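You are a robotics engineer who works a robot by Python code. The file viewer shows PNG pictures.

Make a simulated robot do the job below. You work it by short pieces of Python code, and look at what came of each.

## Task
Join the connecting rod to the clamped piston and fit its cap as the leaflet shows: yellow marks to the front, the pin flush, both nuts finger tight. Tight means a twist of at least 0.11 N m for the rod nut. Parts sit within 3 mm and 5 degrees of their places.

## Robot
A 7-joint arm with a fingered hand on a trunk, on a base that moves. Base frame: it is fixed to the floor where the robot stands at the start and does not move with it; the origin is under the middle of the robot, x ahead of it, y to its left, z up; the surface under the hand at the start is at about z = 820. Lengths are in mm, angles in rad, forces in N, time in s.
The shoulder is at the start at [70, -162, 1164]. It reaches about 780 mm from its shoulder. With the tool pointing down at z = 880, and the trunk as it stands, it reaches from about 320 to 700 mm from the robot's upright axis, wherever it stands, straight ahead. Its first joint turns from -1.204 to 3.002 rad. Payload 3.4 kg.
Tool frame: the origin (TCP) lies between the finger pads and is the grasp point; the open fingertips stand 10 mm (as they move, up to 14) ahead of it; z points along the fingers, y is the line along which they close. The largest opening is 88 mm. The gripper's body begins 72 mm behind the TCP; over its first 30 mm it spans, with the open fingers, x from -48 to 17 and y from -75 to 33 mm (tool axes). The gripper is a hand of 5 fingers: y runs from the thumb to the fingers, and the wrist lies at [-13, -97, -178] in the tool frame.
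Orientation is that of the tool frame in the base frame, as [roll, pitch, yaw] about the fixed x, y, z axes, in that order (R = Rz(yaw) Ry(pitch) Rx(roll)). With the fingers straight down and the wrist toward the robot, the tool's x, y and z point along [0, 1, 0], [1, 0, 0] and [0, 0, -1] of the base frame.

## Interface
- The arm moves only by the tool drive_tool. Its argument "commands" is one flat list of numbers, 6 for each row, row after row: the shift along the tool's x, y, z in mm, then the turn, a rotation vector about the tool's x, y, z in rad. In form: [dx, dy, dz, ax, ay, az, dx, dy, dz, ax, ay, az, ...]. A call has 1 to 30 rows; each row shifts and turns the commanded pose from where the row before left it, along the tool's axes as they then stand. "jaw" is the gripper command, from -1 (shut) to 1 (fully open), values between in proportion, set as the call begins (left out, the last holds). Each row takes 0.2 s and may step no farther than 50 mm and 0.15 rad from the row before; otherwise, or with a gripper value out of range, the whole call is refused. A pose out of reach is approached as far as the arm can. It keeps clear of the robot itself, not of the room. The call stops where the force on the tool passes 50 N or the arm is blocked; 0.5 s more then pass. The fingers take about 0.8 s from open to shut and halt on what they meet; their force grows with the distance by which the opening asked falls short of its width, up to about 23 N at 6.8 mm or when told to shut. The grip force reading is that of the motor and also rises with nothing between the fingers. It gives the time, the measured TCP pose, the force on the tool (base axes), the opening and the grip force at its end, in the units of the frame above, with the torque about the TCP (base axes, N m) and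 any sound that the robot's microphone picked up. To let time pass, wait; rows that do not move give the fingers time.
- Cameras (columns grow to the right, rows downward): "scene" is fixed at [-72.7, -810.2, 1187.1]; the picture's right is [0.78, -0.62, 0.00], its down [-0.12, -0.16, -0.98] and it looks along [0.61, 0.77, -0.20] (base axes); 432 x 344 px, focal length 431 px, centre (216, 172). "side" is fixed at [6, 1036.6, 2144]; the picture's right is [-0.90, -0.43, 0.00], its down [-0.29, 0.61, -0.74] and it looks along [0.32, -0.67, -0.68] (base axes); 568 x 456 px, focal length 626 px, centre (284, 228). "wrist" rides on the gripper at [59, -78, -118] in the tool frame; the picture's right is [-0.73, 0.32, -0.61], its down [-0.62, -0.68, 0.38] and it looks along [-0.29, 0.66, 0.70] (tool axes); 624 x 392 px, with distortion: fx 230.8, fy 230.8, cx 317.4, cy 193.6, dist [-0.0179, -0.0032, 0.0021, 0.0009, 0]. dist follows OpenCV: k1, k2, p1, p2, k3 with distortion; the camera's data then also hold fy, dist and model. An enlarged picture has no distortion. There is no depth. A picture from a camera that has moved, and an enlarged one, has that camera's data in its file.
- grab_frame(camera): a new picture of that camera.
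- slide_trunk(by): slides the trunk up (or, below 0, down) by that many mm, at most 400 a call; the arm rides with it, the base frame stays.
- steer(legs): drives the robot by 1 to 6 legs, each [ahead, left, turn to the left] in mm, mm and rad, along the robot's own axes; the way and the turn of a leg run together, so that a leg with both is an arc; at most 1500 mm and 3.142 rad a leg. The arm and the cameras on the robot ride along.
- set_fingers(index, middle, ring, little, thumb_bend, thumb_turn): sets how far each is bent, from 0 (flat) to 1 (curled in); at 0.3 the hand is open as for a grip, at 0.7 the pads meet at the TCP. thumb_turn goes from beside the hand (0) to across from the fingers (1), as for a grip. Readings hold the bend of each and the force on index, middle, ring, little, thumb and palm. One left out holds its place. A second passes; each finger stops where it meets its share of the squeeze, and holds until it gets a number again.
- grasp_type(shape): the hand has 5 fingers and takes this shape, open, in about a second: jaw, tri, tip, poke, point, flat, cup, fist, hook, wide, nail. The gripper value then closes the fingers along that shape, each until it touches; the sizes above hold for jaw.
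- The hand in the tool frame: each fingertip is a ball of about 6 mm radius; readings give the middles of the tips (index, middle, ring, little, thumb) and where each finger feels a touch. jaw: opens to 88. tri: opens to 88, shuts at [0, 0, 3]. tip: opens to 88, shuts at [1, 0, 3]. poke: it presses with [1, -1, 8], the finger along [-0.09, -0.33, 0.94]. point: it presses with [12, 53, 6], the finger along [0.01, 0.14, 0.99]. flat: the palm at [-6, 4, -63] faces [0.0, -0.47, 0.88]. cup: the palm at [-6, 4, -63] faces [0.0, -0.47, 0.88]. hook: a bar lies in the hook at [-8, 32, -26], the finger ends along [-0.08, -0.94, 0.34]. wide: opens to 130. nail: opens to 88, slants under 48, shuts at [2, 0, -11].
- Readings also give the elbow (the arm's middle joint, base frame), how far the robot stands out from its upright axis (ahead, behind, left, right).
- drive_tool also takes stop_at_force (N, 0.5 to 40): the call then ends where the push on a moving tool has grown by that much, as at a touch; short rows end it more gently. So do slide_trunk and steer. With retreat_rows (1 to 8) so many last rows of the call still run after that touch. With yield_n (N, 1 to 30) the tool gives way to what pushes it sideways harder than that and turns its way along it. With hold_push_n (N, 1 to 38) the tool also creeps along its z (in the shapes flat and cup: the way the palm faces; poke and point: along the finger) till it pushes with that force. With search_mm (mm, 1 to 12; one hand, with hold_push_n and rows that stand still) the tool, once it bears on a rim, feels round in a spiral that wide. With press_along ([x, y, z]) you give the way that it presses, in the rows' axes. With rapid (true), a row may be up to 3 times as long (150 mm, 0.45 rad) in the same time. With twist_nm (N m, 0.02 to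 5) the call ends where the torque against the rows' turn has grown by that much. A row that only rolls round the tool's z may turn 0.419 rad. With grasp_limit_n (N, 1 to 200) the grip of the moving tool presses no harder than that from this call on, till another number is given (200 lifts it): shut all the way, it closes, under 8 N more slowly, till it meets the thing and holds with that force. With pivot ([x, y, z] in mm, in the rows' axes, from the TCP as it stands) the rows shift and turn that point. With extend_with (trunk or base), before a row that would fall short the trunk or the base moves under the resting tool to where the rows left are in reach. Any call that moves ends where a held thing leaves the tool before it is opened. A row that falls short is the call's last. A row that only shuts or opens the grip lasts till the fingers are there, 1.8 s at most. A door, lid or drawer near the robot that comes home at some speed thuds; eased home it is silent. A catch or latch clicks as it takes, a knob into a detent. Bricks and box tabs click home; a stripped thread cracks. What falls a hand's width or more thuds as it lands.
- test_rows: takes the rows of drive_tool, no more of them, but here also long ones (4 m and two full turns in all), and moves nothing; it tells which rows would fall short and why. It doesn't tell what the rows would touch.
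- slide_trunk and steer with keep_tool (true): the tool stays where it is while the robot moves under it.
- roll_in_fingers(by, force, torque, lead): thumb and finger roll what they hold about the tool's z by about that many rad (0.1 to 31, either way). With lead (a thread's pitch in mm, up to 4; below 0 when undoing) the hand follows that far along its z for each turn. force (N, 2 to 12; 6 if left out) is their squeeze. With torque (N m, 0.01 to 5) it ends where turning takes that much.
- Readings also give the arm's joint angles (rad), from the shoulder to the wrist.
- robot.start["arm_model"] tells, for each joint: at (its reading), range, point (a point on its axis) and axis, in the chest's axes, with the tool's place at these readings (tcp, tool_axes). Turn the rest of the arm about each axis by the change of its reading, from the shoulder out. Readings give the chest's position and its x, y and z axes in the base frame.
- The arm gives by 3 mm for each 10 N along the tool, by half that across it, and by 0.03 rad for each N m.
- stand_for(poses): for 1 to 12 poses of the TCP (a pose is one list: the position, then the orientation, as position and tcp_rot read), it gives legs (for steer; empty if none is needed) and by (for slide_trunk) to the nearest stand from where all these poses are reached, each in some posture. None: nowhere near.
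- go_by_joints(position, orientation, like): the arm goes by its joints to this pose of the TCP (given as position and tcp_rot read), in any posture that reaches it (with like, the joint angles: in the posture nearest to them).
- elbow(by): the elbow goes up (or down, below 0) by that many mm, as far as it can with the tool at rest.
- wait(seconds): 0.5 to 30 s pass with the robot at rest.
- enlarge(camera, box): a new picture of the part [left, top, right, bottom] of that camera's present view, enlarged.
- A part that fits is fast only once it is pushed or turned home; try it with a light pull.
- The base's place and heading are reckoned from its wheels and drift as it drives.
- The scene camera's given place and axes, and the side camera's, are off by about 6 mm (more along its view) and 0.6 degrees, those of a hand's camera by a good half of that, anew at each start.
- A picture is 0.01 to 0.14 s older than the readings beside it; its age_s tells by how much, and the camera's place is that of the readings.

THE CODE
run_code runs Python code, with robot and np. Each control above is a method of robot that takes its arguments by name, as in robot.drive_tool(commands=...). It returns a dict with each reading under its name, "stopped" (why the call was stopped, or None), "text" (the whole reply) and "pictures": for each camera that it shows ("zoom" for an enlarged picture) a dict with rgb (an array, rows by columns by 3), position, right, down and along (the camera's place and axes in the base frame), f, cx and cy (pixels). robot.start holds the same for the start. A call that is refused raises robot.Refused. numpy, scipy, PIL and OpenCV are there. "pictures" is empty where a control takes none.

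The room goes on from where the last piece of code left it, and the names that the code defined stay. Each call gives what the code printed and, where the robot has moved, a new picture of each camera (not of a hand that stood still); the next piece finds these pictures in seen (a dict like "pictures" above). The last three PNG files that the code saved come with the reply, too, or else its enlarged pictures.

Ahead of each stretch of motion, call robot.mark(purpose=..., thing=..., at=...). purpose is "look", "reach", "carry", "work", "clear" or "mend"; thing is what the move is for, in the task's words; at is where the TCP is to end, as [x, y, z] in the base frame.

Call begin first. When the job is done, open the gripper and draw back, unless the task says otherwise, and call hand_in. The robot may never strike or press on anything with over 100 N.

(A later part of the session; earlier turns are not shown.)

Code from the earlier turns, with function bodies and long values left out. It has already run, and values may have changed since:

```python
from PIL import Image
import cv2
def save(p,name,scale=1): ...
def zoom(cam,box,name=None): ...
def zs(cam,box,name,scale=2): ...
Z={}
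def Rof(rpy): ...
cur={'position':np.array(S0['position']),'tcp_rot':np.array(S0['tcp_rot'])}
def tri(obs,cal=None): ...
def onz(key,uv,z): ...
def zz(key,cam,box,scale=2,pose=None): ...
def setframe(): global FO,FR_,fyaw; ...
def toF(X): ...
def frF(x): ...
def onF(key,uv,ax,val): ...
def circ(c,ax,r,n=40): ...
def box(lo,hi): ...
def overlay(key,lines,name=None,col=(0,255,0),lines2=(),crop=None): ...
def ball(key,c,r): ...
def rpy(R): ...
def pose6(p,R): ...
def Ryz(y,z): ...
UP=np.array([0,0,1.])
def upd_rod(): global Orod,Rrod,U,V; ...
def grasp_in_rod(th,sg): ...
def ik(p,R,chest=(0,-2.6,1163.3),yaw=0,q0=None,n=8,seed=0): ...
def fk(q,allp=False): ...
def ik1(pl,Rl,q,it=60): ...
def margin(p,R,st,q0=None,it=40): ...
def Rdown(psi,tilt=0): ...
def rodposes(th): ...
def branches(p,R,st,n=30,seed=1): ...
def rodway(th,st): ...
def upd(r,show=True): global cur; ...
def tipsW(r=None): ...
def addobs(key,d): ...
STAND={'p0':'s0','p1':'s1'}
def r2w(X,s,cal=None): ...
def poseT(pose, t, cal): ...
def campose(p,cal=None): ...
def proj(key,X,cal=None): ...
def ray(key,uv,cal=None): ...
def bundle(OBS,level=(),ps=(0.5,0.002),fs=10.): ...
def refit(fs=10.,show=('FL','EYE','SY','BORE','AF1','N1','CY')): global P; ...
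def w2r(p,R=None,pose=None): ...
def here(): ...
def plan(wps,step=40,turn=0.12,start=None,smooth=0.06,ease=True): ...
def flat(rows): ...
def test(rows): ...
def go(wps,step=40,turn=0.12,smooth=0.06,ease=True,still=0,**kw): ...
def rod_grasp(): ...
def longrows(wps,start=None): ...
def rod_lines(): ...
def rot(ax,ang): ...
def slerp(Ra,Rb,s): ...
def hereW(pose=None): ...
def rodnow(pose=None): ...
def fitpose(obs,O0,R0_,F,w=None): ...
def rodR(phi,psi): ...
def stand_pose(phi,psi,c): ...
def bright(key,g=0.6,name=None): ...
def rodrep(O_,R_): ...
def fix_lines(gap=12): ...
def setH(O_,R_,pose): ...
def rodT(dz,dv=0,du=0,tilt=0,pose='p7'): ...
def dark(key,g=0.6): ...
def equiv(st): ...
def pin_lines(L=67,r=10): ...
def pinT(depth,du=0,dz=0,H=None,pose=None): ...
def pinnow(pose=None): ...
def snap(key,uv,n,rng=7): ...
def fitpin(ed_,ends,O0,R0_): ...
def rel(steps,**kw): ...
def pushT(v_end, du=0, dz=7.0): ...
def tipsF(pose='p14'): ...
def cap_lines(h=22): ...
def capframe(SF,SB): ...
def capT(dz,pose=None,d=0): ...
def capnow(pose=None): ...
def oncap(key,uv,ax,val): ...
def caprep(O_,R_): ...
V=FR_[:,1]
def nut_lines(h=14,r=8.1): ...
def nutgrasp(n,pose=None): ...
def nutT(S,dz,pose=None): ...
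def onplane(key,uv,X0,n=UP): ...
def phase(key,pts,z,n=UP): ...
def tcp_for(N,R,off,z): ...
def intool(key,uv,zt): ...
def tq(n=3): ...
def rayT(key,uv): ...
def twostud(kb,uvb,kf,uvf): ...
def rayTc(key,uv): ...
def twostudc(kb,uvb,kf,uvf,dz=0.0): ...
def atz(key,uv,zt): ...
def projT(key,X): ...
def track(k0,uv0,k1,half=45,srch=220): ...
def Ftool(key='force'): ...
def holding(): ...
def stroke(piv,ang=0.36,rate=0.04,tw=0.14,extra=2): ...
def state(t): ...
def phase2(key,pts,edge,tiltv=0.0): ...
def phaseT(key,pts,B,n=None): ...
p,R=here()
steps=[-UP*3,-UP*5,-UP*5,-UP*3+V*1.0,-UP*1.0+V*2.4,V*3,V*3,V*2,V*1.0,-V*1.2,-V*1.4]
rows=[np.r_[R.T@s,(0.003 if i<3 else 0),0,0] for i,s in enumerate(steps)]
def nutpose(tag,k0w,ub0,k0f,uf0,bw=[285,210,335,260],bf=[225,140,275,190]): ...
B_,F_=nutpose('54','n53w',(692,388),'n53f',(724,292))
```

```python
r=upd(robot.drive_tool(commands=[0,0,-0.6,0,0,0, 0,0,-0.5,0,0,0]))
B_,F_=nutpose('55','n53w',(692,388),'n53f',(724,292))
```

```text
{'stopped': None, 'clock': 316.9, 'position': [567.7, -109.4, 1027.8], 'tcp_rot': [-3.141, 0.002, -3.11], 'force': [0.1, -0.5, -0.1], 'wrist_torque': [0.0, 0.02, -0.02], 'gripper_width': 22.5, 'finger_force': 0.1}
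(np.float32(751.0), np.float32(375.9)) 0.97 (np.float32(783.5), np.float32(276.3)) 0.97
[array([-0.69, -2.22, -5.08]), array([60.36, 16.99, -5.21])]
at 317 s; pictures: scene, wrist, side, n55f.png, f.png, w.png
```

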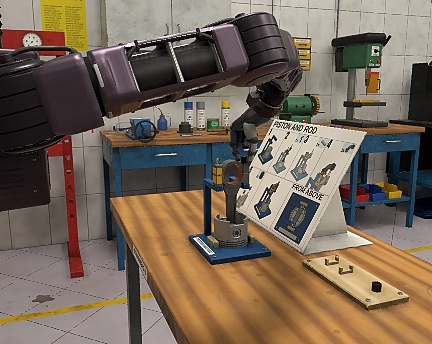

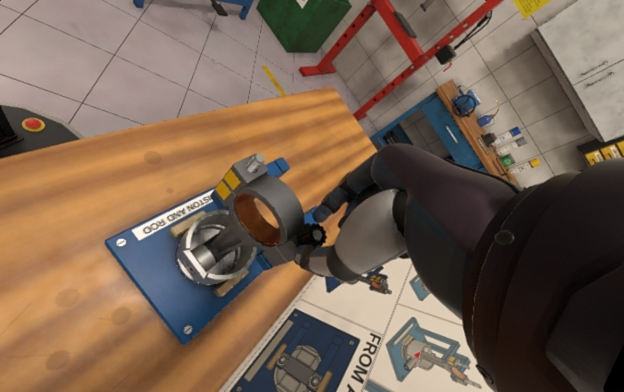

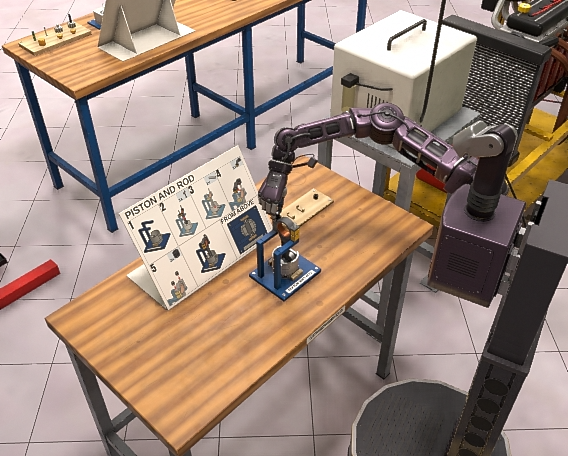

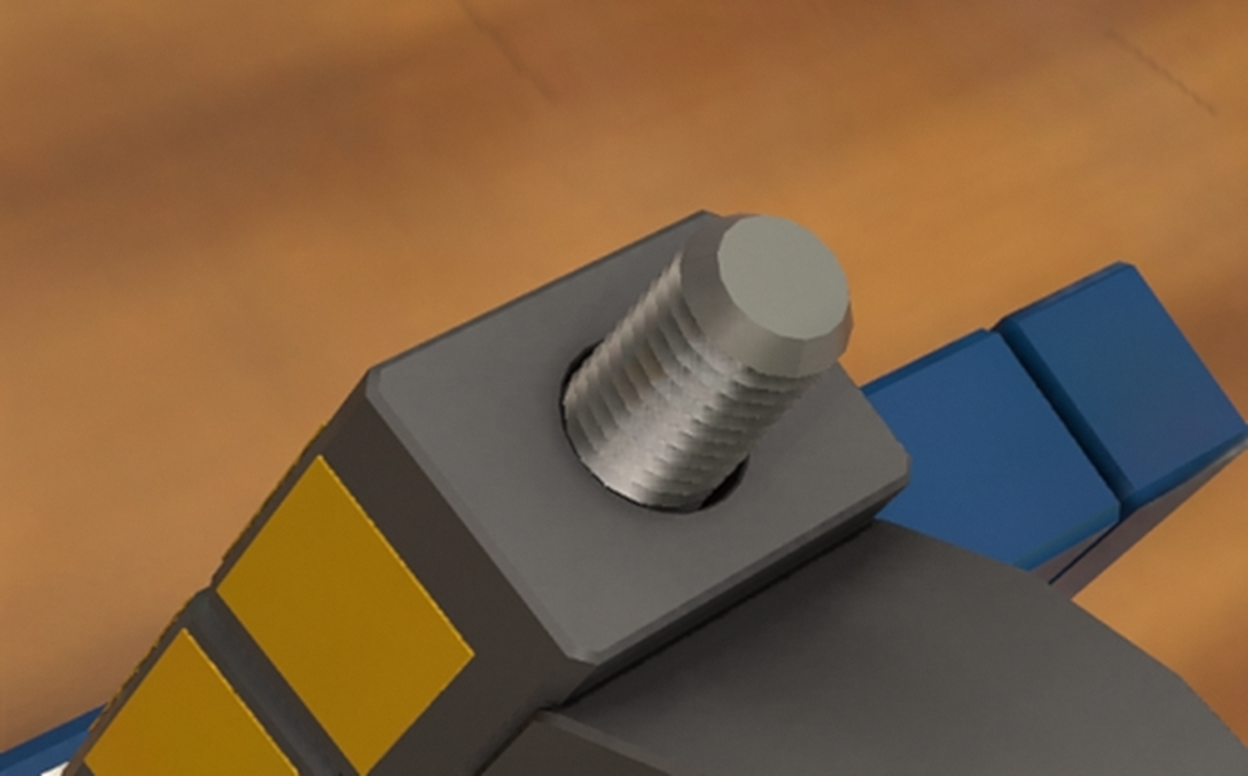

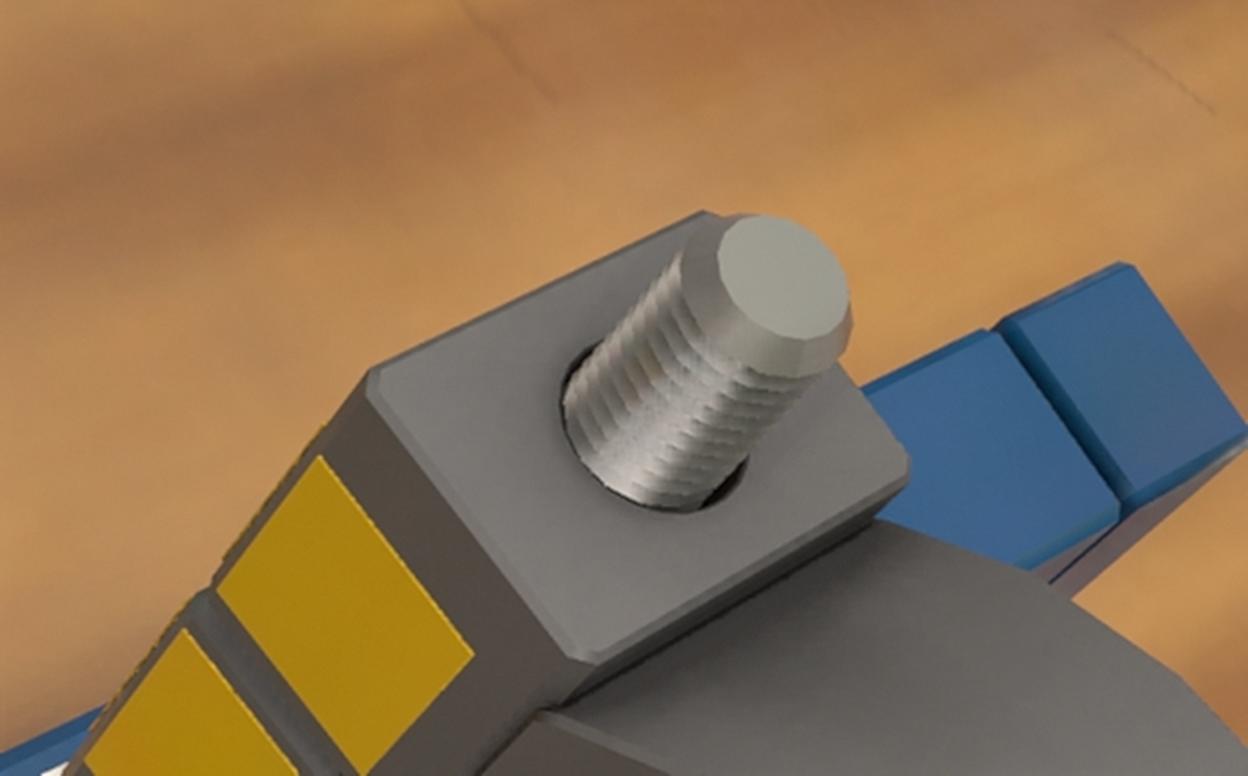

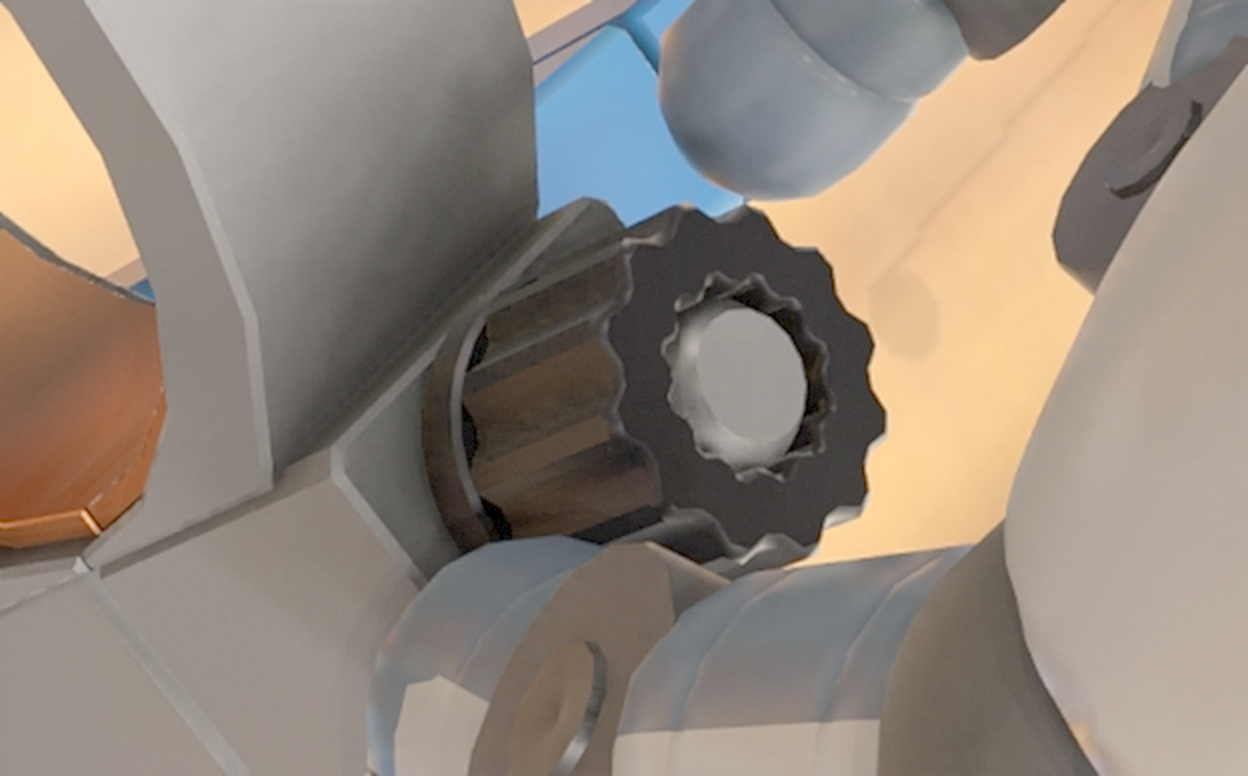

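```python
for it in range(3):
    ex=B_[0]-0.1; ez=B_[2]+4.3
    if abs(ex)<0.3 and -0.45<ez<0.6: break
    upd(robot.drive_tool(commands=[ex if abs(ex)>0.15 else 0,0,ez*0.8 if abs(ez)>0.3 else 0,0,0,0]),show=False)
    B_,F_=nutpose('56','n53w',(692,388),'n53f',(724,292))
print(cur['clock'])
```

```text
(np.float32(716.0), np.float32(366.4)) 0.99 (np.float32(747.9), np.float32(268.4)) 0.98
[array([ 0.65, -2.45, -4.09]), array([61.71, 16.74, -4.22])]
(np.float32(718.1), np.float32(367.3)) 0.99 (np.float32(749.8), np.float32(268.8)) 0.98
[array([ 0.61, -2.46, -4.18]), array([61.67, 16.72, -4.31])]
(np.float32(731.9), np.float32(376.4)) 0.98 (np.float32(762.1), np.float32(275.3)) 0.98
[array([-0.04, -2.82, -4.64]), array([60.99, 16.45, -4.77])]
318.4
at 318 s; pictures: scene, wrist, side, n56f.png, f.png, w.png
```

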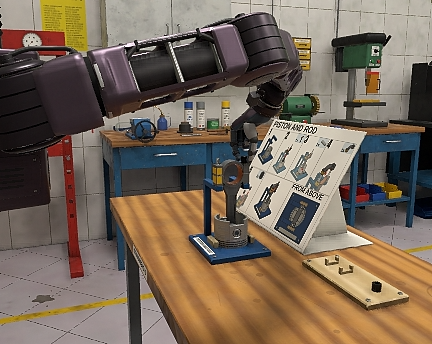

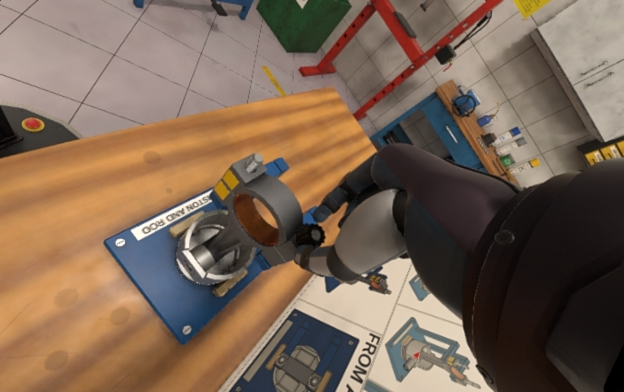

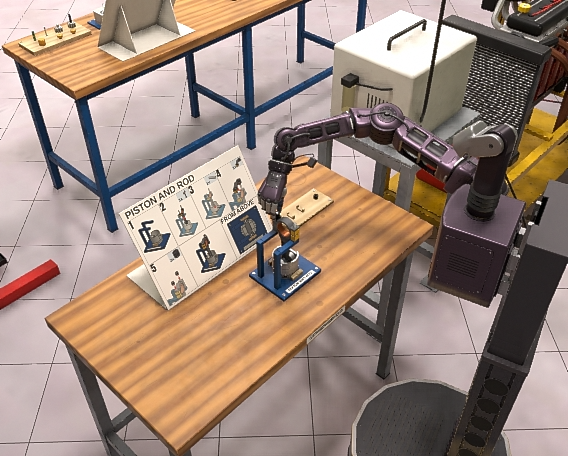

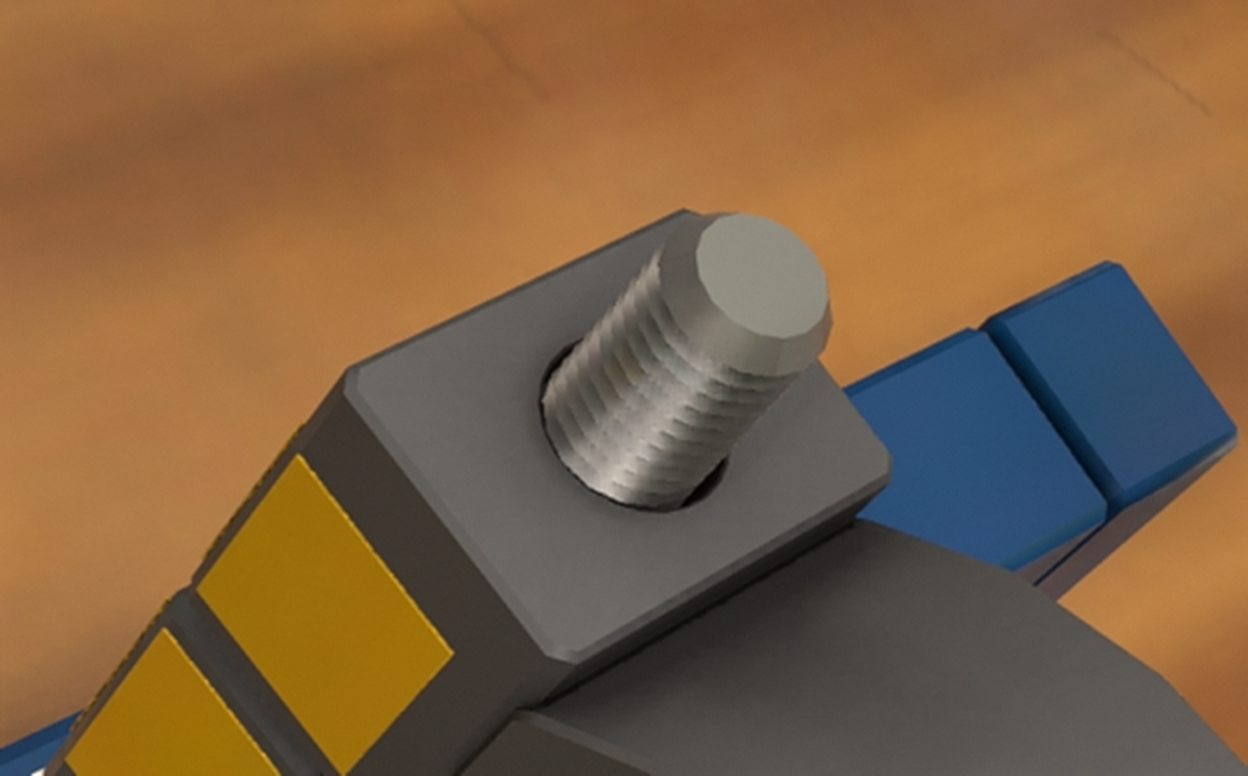

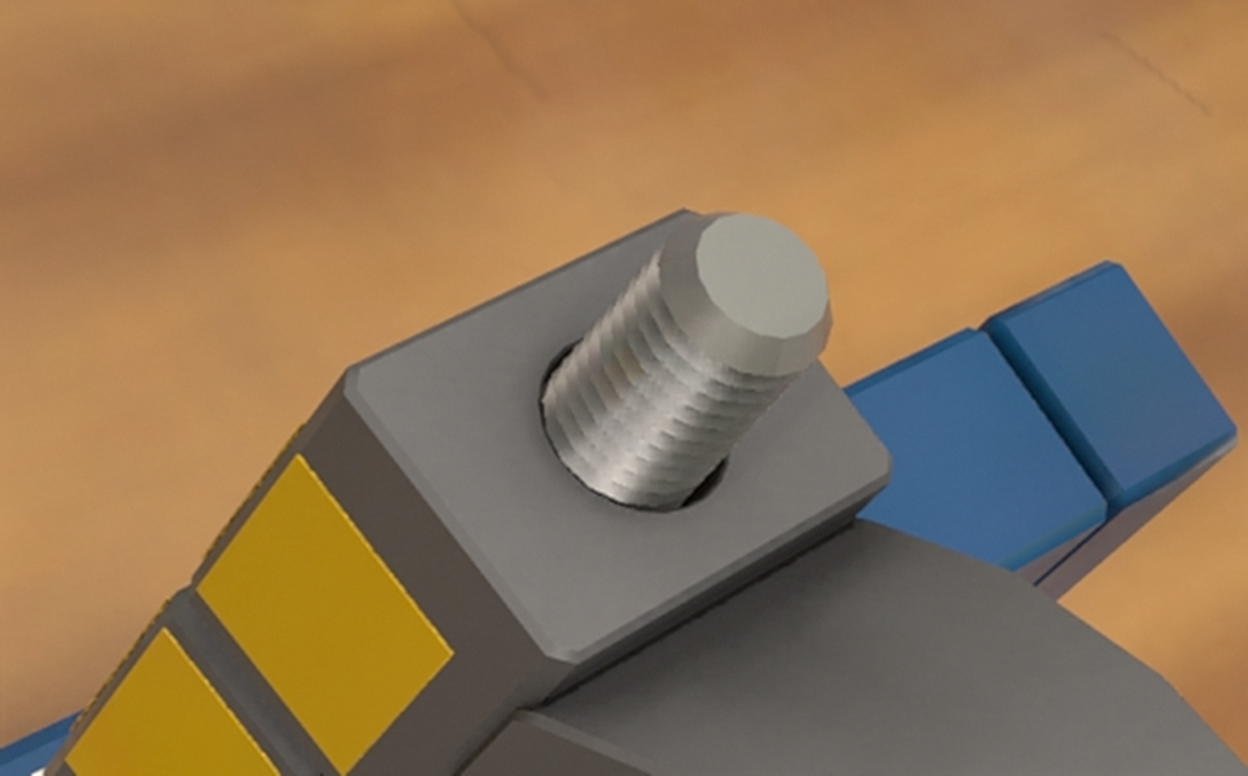

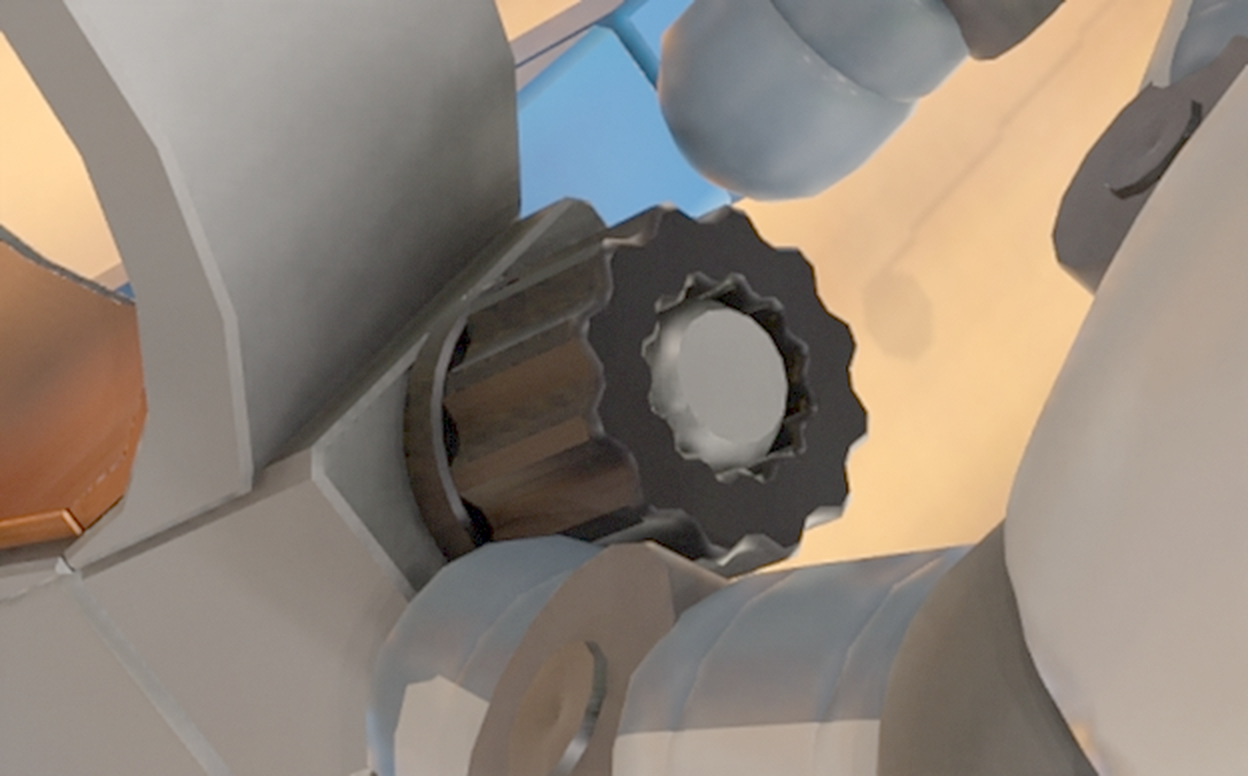

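```python
LOG=[]
def rec(t,r):
    upd(r,show=False); state(t+' Fi %s'%Ftool('force')); LOG.append((t,dict(cur),r['pictures'].get('wrist')))
def windup(piv,first=0.08,step=0.03,maxang=0.32,goal=0.13,fmax=3.8):
    rec('closed',robot.drive_tool(commands=[0,0,0,0,0,0]*3,jaw=-1,grasp_limit_n=200))
    ok=lambda: holding() and abs(Ftool('force')[0])<fmax
    tot=0; hi=[]
    while ok() and tot<maxang:
        a=first if tot==0 else step; n=int(np.ceil(a/0.027))
        rec('turn %.2f'%(tot+a),robot.drive_tool(commands=[0,0,0,0,0,a/n]*n,pivot=list(piv))); tot+=a
        tz=[cur['wrist_torque'][2]]
        while np.mean(tz)>=goal-0.012 and len(tz)<3 and ok():
            rec('  hold',robot.wait(seconds=0.5)); tz.append(cur['wrist_torque'][2])
        if len(tz)==3 and np.mean(tz)>=goal: print('REACHED',np.mean(tz)); break
    if holding():
        rec('opened',robot.drive_tool(commands=[0,0,-0.05,0,0,0]*3,jaw=-0.47,stop_at_force=10))
    else:
        print('LOST'); rec('lifted',robot.drive_tool(commands=[0,0,-6,0,0,0,0,0,-10,0,0,0]))
    return tot
robot.mark(purpose='work',thing='rod nut',at=[569,-109,1028])
tot=windup([0.0,-2.9,0])
STAND['p57']='s2'
zz('n57w','wrist',[285,210,335,260],2,pose='p57'); dark('n57w',0.5); save(Z['n57w'],'n57w.png',2)
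zz('n57f','wrist',[215,145,265,195],2,pose='p57'); dark('n57f',0.8); save(Z['n57f'],'n57f.png',2)
zz('n57d','side',[262,195,312,250],2,pose='p57'); dark('n57d'); save(Z['n57d'],'n57d.png',2)
```

```text
closed Fi [-1.2 -0.7  0.7] clk 320.9 stop None Tz 0.03 Ft [-0.4 -0.6 -0.2] yaw -3.11 ff 20.7 22.4 tips [1.8, 7.8, 2.8] [0.1, -13.9, 2.1] touch [2.3, 5.9, 3.1] [0.3, -10.3, 2.6]
turn 0.08 Fi [-1.4 -1.6  0.3] clk 321.9 stop None Tz -0.03 Ft [-1.4 -1.6  0.3] yaw 3.097 ff 21.1 22.1 tips [1.8, 7.8, 2.8] [-0.3, -12.5, 1.8] touch [0.7, 6.6, 2.7] [-0.6, -9.8, 2.2]
turn 0.11 Fi [-1.4 -0.3  0.2] clk 322.6 stop None Tz 0.04 Ft [-1.4 -0.3  0.2] yaw 3.066 ff 21.0 22.0 tips [1.8, 7.8, 2.8] [-0.3, -12.5, 1.8] touch [0.7, 5.9, 3.2] [-1.4, -9.8, 1.7]
turn 0.14 Fi [-2.  -0.7  0.7] clk 323.2 stop None Tz 0.05 Ft [-2.  -0.7  0.7] yaw 3.041 ff 21.0 22.2 tips [1.8, 7.8, 2.8] [-0.3, -12.5, 1.8] touch [1.0, 5.6, 3.3] [-1.4, -9.8, 2.3]
turn 0.17 Fi [-1.8 -1.  -0.2] clk 324.1 stop None Tz 0.06 Ft [-1.8 -1.  -0.2] yaw 3.005 ff 20.9 22.6 tips [1.8, 7.8, 2.8] [-1.0, -13.9, 1.9] touch [0.8, 6.0, 2.5] [-0.3, -10.4, 2.0]
turn 0.20 Fi [-0.4 -2.  -0.1] clk 324.8 stop None Tz 0.09 Ft [-0.4 -2.  -0.1] yaw 2.98 ff 20.8 22.8 tips [1.8, 7.8, 2.8] [-1.0, -13.9, 1.9] touch [1.7, 6.0, 3.2] [-0.1, -9.9, 1.5]
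turn 0.23 Fi [-3.3 -2.1 -0.5] clk 325.6 stop None Tz 0.09 Ft [-3.3 -2.1 -0.5] yaw 2.946 ff 20.9 23.2 tips [1.8, 7.8, 2.8] [-1.0, -13.9, 1.9] touch [1.0, 6.5, 2.8] [-0.5, -10.1, 2.2]
turn 0.26 Fi [-2.7 -2.2 -0.3] clk 326.2 stop None Tz 0.1 Ft [-2.7 -2.2 -0.3] yaw 2.916 ff 21.1 22.8 tips [1.8, 7.8, 2.8] [-0.2, -14.2, 2.0] touch [-0.6, 6.6, 2.5] [1.0, -11.5, 1.9]
turn 0.29 Fi [-1.4 -0.9  0.3] clk 326.8 stop None Tz 0.1 Ft [-1.4 -0.9  0.3] yaw 2.892 ff 21.3 23.1 tips [1.8, 7.8, 2.8] [-0.2, -14.2, 2.0] touch [0.2, 5.4, 3.8] [0.0, -10.6, 2.2]
turn 0.32 Fi [2.9 4.1 0.7] clk 327.7 stop None Tz -0.02 Ft [2.9 4.1 0.7] yaw 2.856 ff 6.5 0.0 tips [2.7, -4.6, -3.2] [11.4, 9.1, -7.3] touch [1.1, -3.7, -0.7] None
LOST
lifted Fi [0.1 2.9 0.2] clk 328.5 stop stopped in row 1: the held thing left the tool; the commanded pose is now the measured one Tz 0.0 Ft [0.1 2.9 0.2] yaw 2.855 ff 0.0 0.0 tips [2.6, -4.9, -2.2] [11.7, 9.1, -5.5] touch None None
at 329 s; pictures: scene, wrist, side, n57w.png, n57f.png, n57d.png
```

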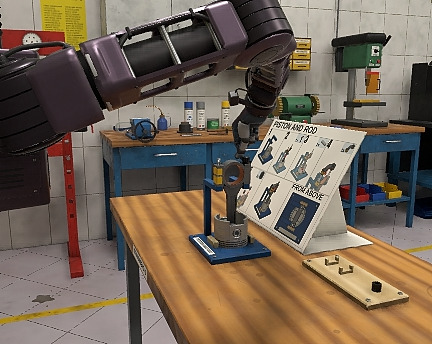

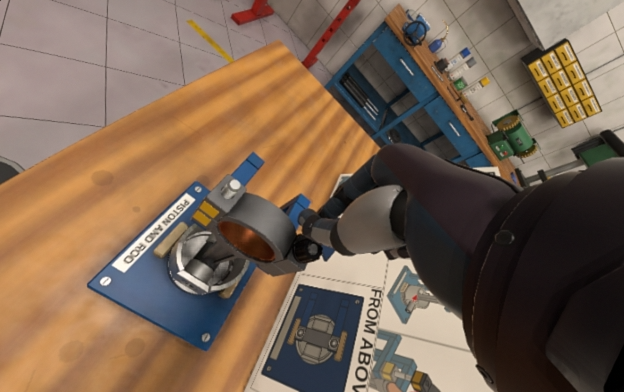

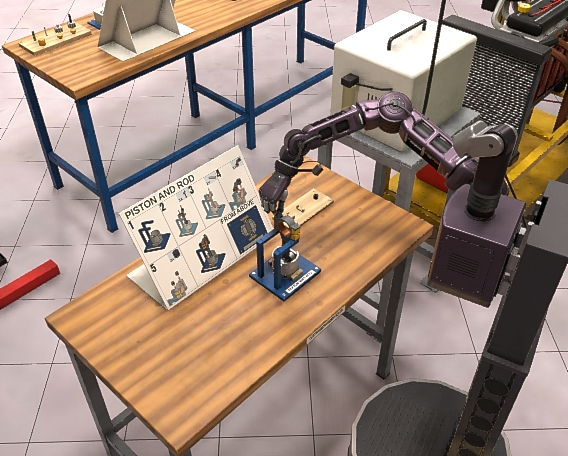

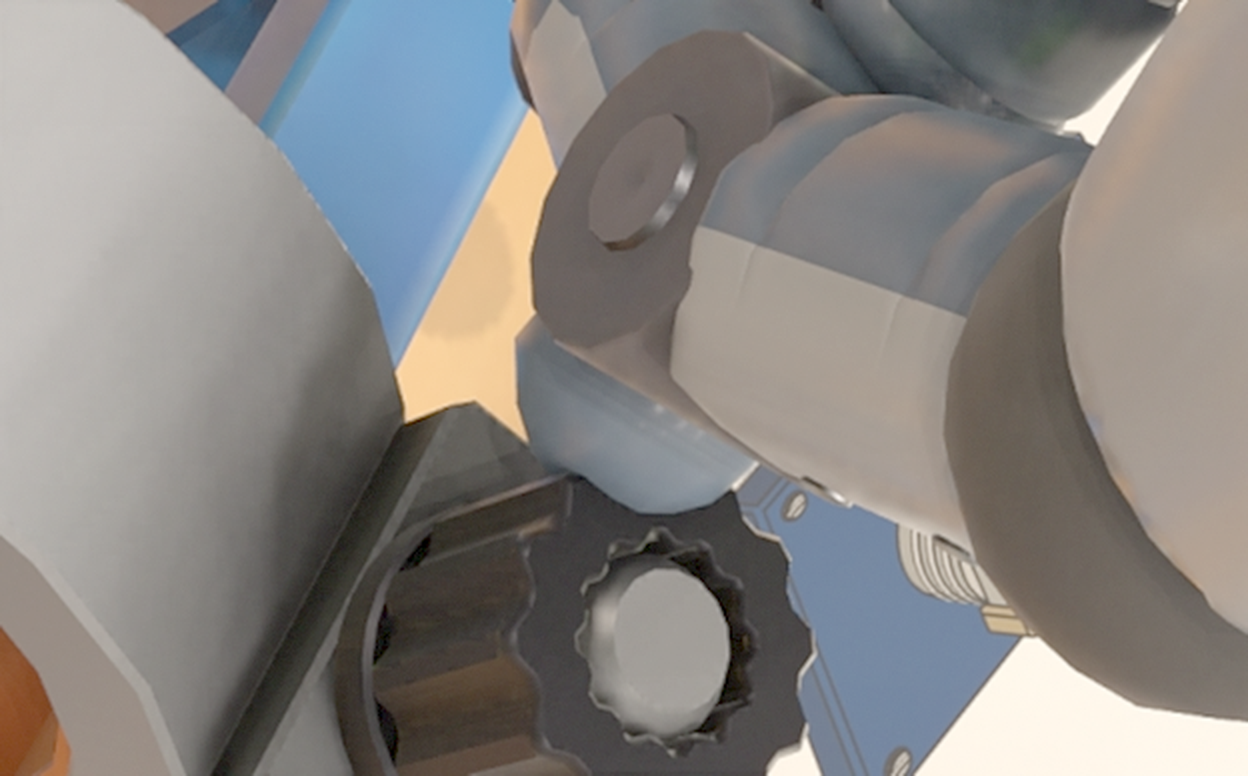

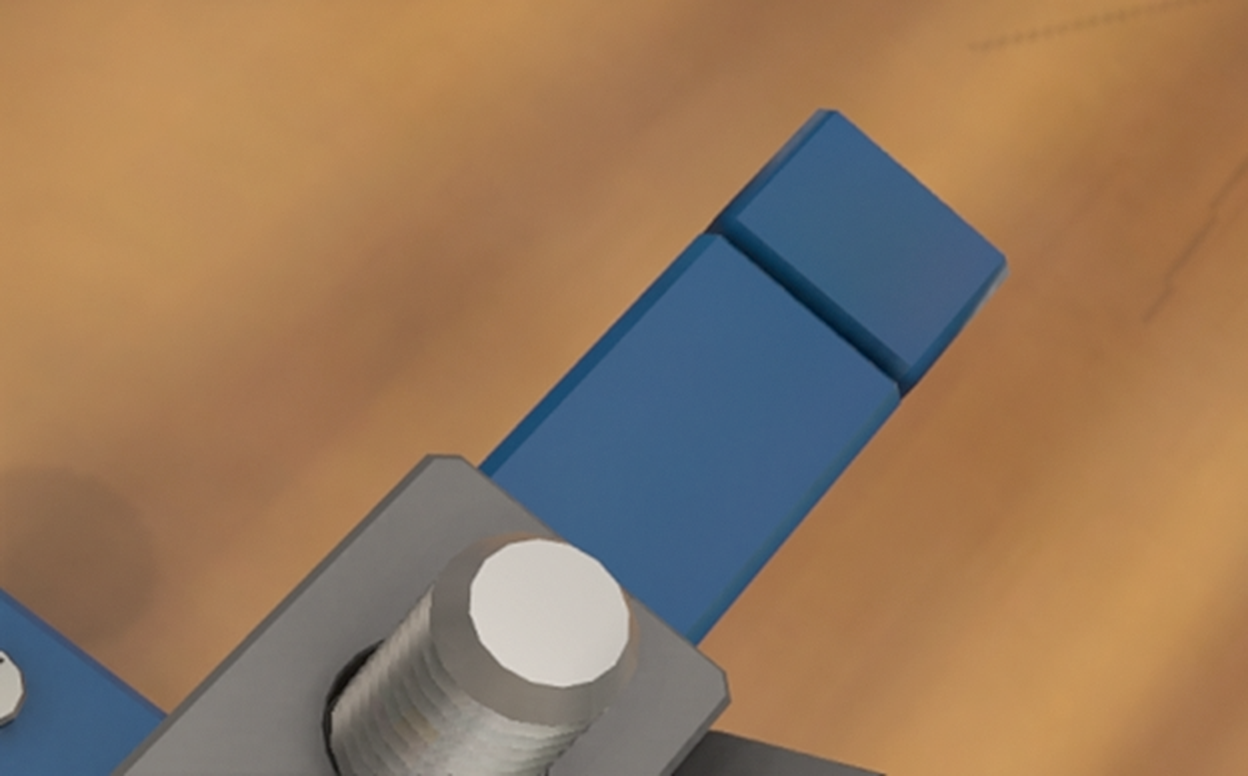

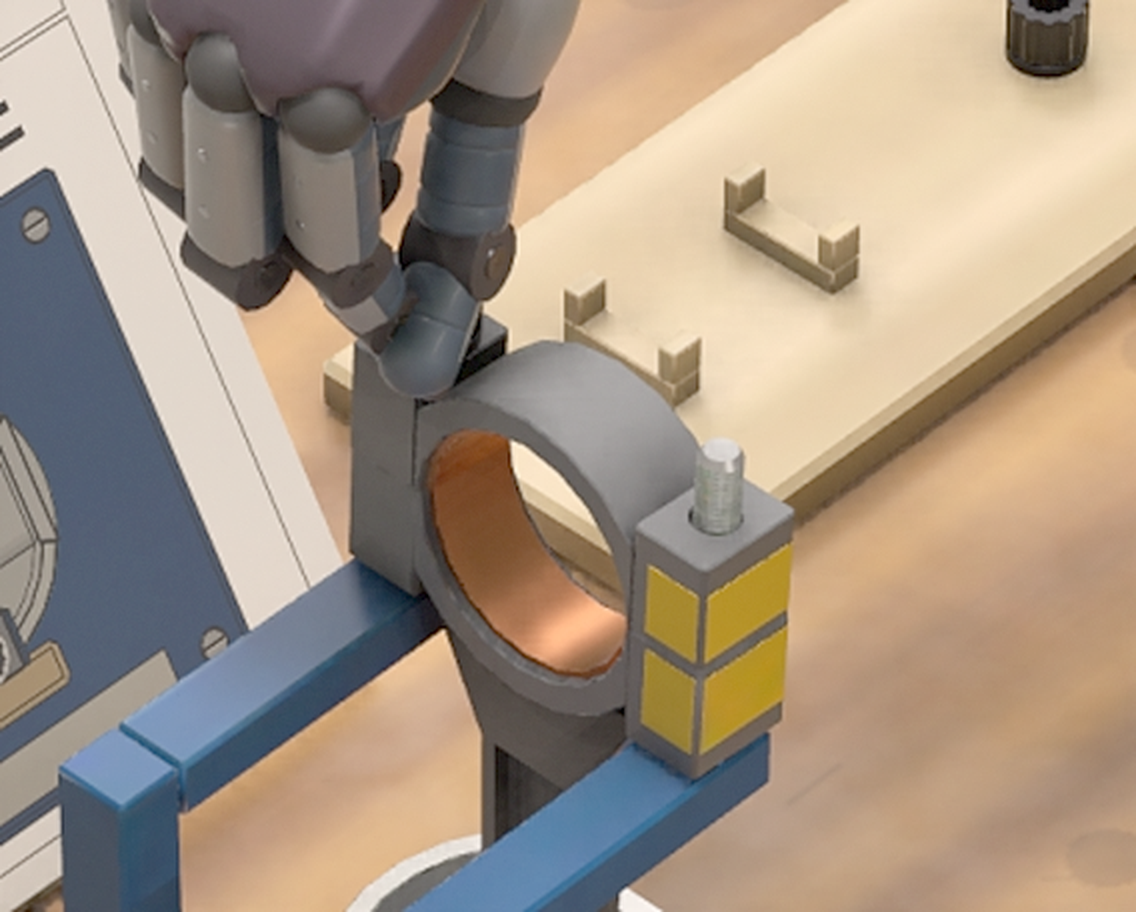

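```python
B_,F_=twostudc('n57w',(671,636),'n57f',(550,613)); print(B_.round(2),F_.round(2))
print('n57',phase2('n57w',[(575,478),(785,545),(813,632),(807,730),(540,742),(514,637),(522,540)],[(277,740),(450,410)],-0.052))
ims=[]
for t,c,pic in LOG[1:11]:
    if pic is None: continue
    im=np.asarray(pic['rgb'])[205:275,275:345]; im=((im/255.)**0.55*255).astype(np.uint8)
    ims.append(cv2.resize(im,None,fx=4,fy=4,interpolation=cv2.INTER_CUBIC))
    print(t,c['wrist_torque'],c['position'])
while len(ims)<10: ims.append(ims[-1]*0)
Image.fromarray(np.vstack([np.hstack(ims[:5]),np.hstack(ims[5:10])])).save('seq.png')
```

```text
[ -2.12 -14.2   -3.95] [ 61.76 -10.3   -4.27]
n57 phase 4.5 lugyaw -0.5 rel 5.0 q 0.98
Traceback (most recent call last):
  File "code123", line 9, in <module>
    while len(ims)<10: ims.append(ims[-1]*0)
                                  ~~~^^^^
IndexError: list index out of range
at 329 s; pictures: none, as the robot has not moved
```

```python
def rectify(key,B,F,tilt=0.0,S=40,h=11):
    R=Z[key]['tcp'][1]; n=R.T@(UP*np.cos(tilt)+V*np.sin(tilt))
    e1=(F-B); e1-=n*(e1@n); e1/=np.linalg.norm(e1); e2=np.cross(-n,e1)
    g=np.linspace(-h,h,2*h*S+1); X,Y=np.meshgrid(g,g)
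    Pts=B-0.25*n+X.reshape(-1,1)*e1+Y.reshape(-1,1)*e2
    uv=projT(key,Pts)/Z[key]['scale']-0.5
    im=cv2.remap(np.asarray(Z[key]['rgb']).astype(np.uint8),uv[:,0].reshape(X.shape).astype(np.float32),uv[:,1].reshape(X.shape).astype(np.float32),cv2.INTER_CUBIC)
    return im
def spokes(im,ph,S=40,h=11):
    im=im.copy(); c=h*S
    for k in range(12):
        a=np.radians(ph+30*k); cv2.line(im,(int(c+5.5*S*np.cos(a)),int(c+5.5*S*np.sin(a))),(int(c+10*S*np.cos(a)),int(c+10*S*np.sin(a))),(0,255,0),1,cv2.LINE_AA)
    return im
b53,f53=twostudc('n53w',(692,388),'n53f',(724,292)); b50,f50=twostudc('n50w',(734.7,334.1),'n50f',(766.8,267.2)); b52,f52=twostudc('n52w',(749,227),'n52f',(827,117))
A=[rectify('n50w',b50,f50,0.006),rectify('n52w',b52,f52,-0.052),rectify('n53w',b53,f53,-0.008),rectify('n57w',B_,F_,-0.052)]
A=[spokes(a,22.7) for a in A]
Image.fromarray(np.vstack([np.hstack(A[:2]),np.hstack(A[2:])])).resize((1400,1400)).save('rect.png')
```

```text
at 329 s; pictures: rect.png
```

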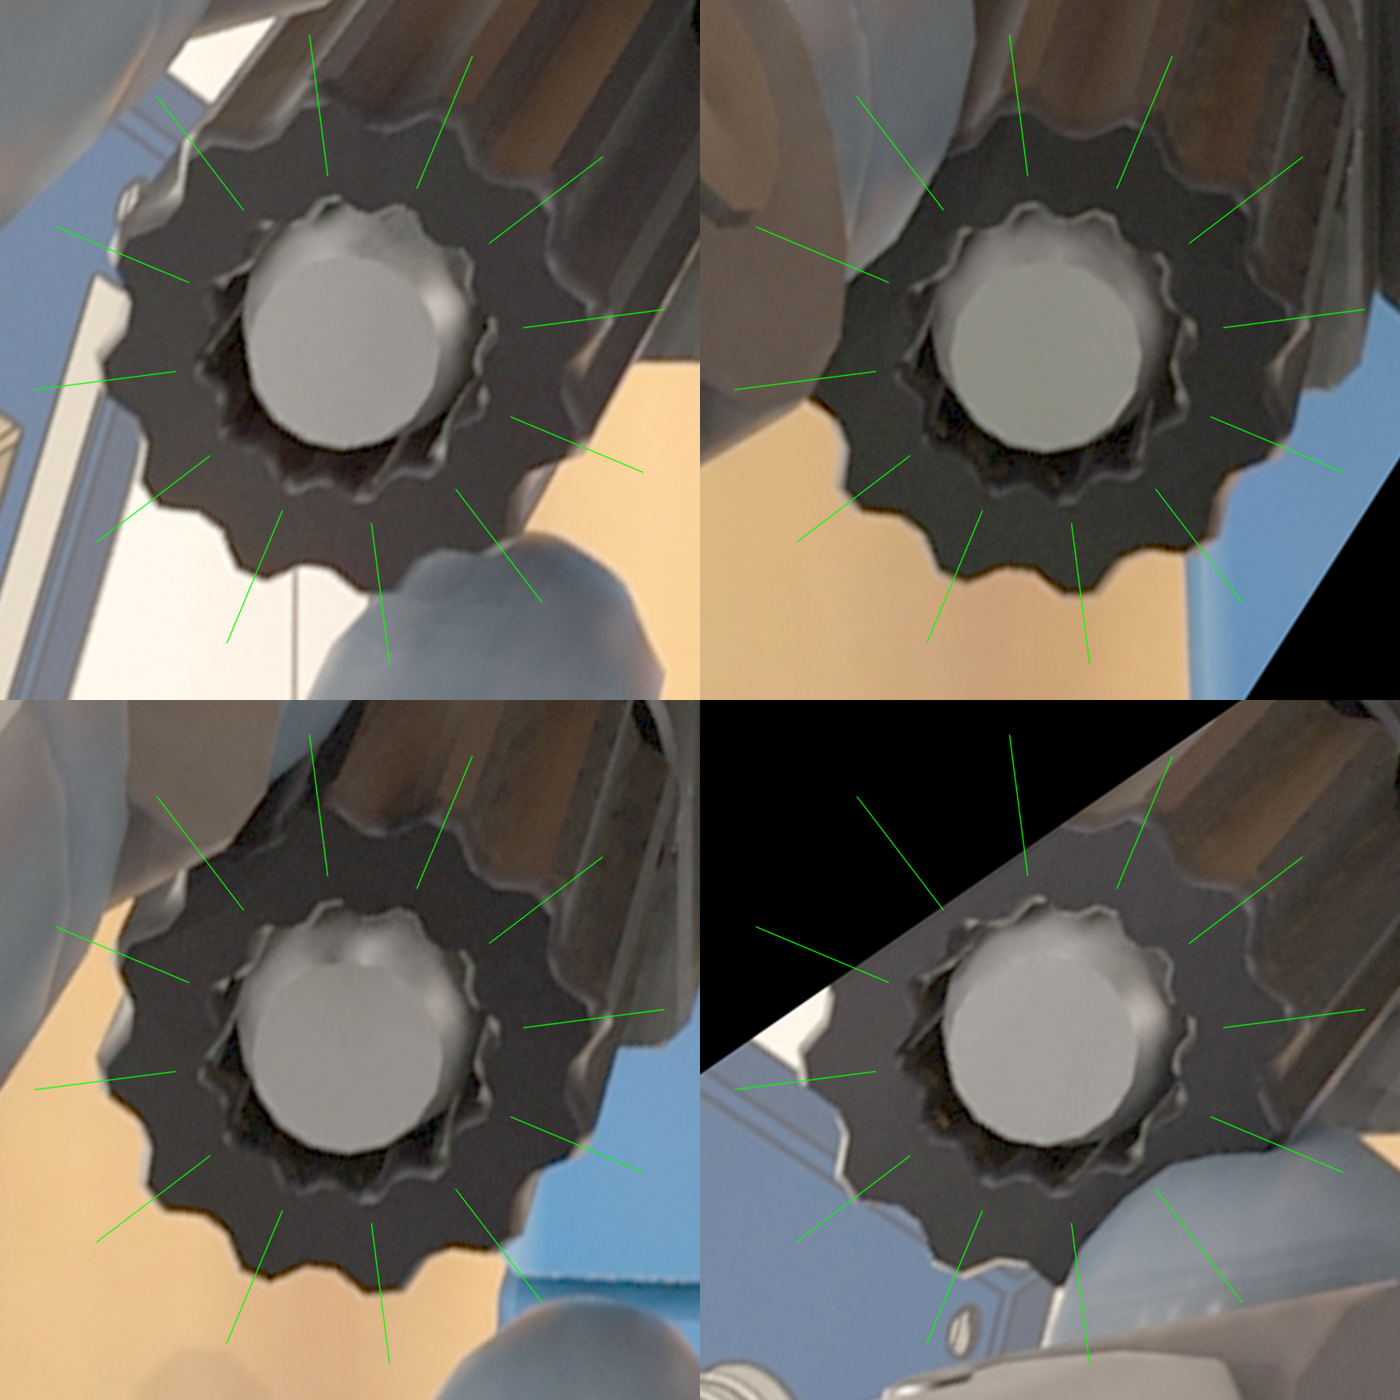

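```python
robot.mark(purpose='mend',thing='connecting rod',at=[571,-110,1029])
r=rel([V*2.0+UP*1.0,UP*6,UP*9])
p,R=here()
lat=R@np.array([-2.9,-11.7,0])-V*2.0
steps=[lat*f for f in(0.1,0.25,0.3,0.25)]+[lat*0.1-UP*2,-UP*5,-UP*5,-UP*3.3+V*0.5,-UP*1.0+V*2.0,V*3,V*3,V*1.7,V*0.8,-V*1.0,-V*1.2]
r=rel(steps,jaw=-0.47,stop_at_force=6)
B_,F_=nutpose('58','n50w',(734.7,334.1),'n50f',(766.8,267.2),bf=[210,150,260,200])
zz('n58d','side',[262,195,312,250],2,pose='p58'); dark('n58d'); save(Z['n58d'],'n58d.png',2)
print(cur['fingertips'])
```

```text
{'stopped': None, 'clock': 330.1, 'position': [568.5, -104.9, 1044.5], 'tcp_rot': [-3.14, 0.005, 2.855], 'force': [-0.2, -0.5, 1.3], 'wrist_torque': [0.02, 0.02, 0.0], 'gripper_width': 1.1, 'finger_force': 22.8}
mean None ff [0.0, 0.0, 0.0, 0.0, 0.0, 0.1]
{'stopped': None, 'clock': 333.4, 'position': [570.6, -110.3, 1029.8], 'tcp_rot': [-3.14, 0.005, 2.855], 'force': [0.4, -0.5, 0.2], 'wrist_torque': [0.02, 0.01, 0.01], 'gripper_width': 22.9, 'finger_force': 0.1}
mean None ff [0.0, 0.0, 0.0, 0.1, 0.8, 0.0]
(np.float32(684.5), np.float32(391.6)) 0.97 (np.float32(630.8), np.float32(388.8)) 0.89
[array([ 0.9 , -3.64, -3.15]), array([64.9 , -4.25, -3.46])]
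[[-0.4, 16.4, 3.3], [-7.4, -2.3, -39.6], [-20.4, -6.5, -46.9], [-29.8, -7.5, -51.9], [-0.4, -17.8, 2.5]]
at 333 s; pictures: scene, wrist, side, f.png, w.png, n58d.png
```

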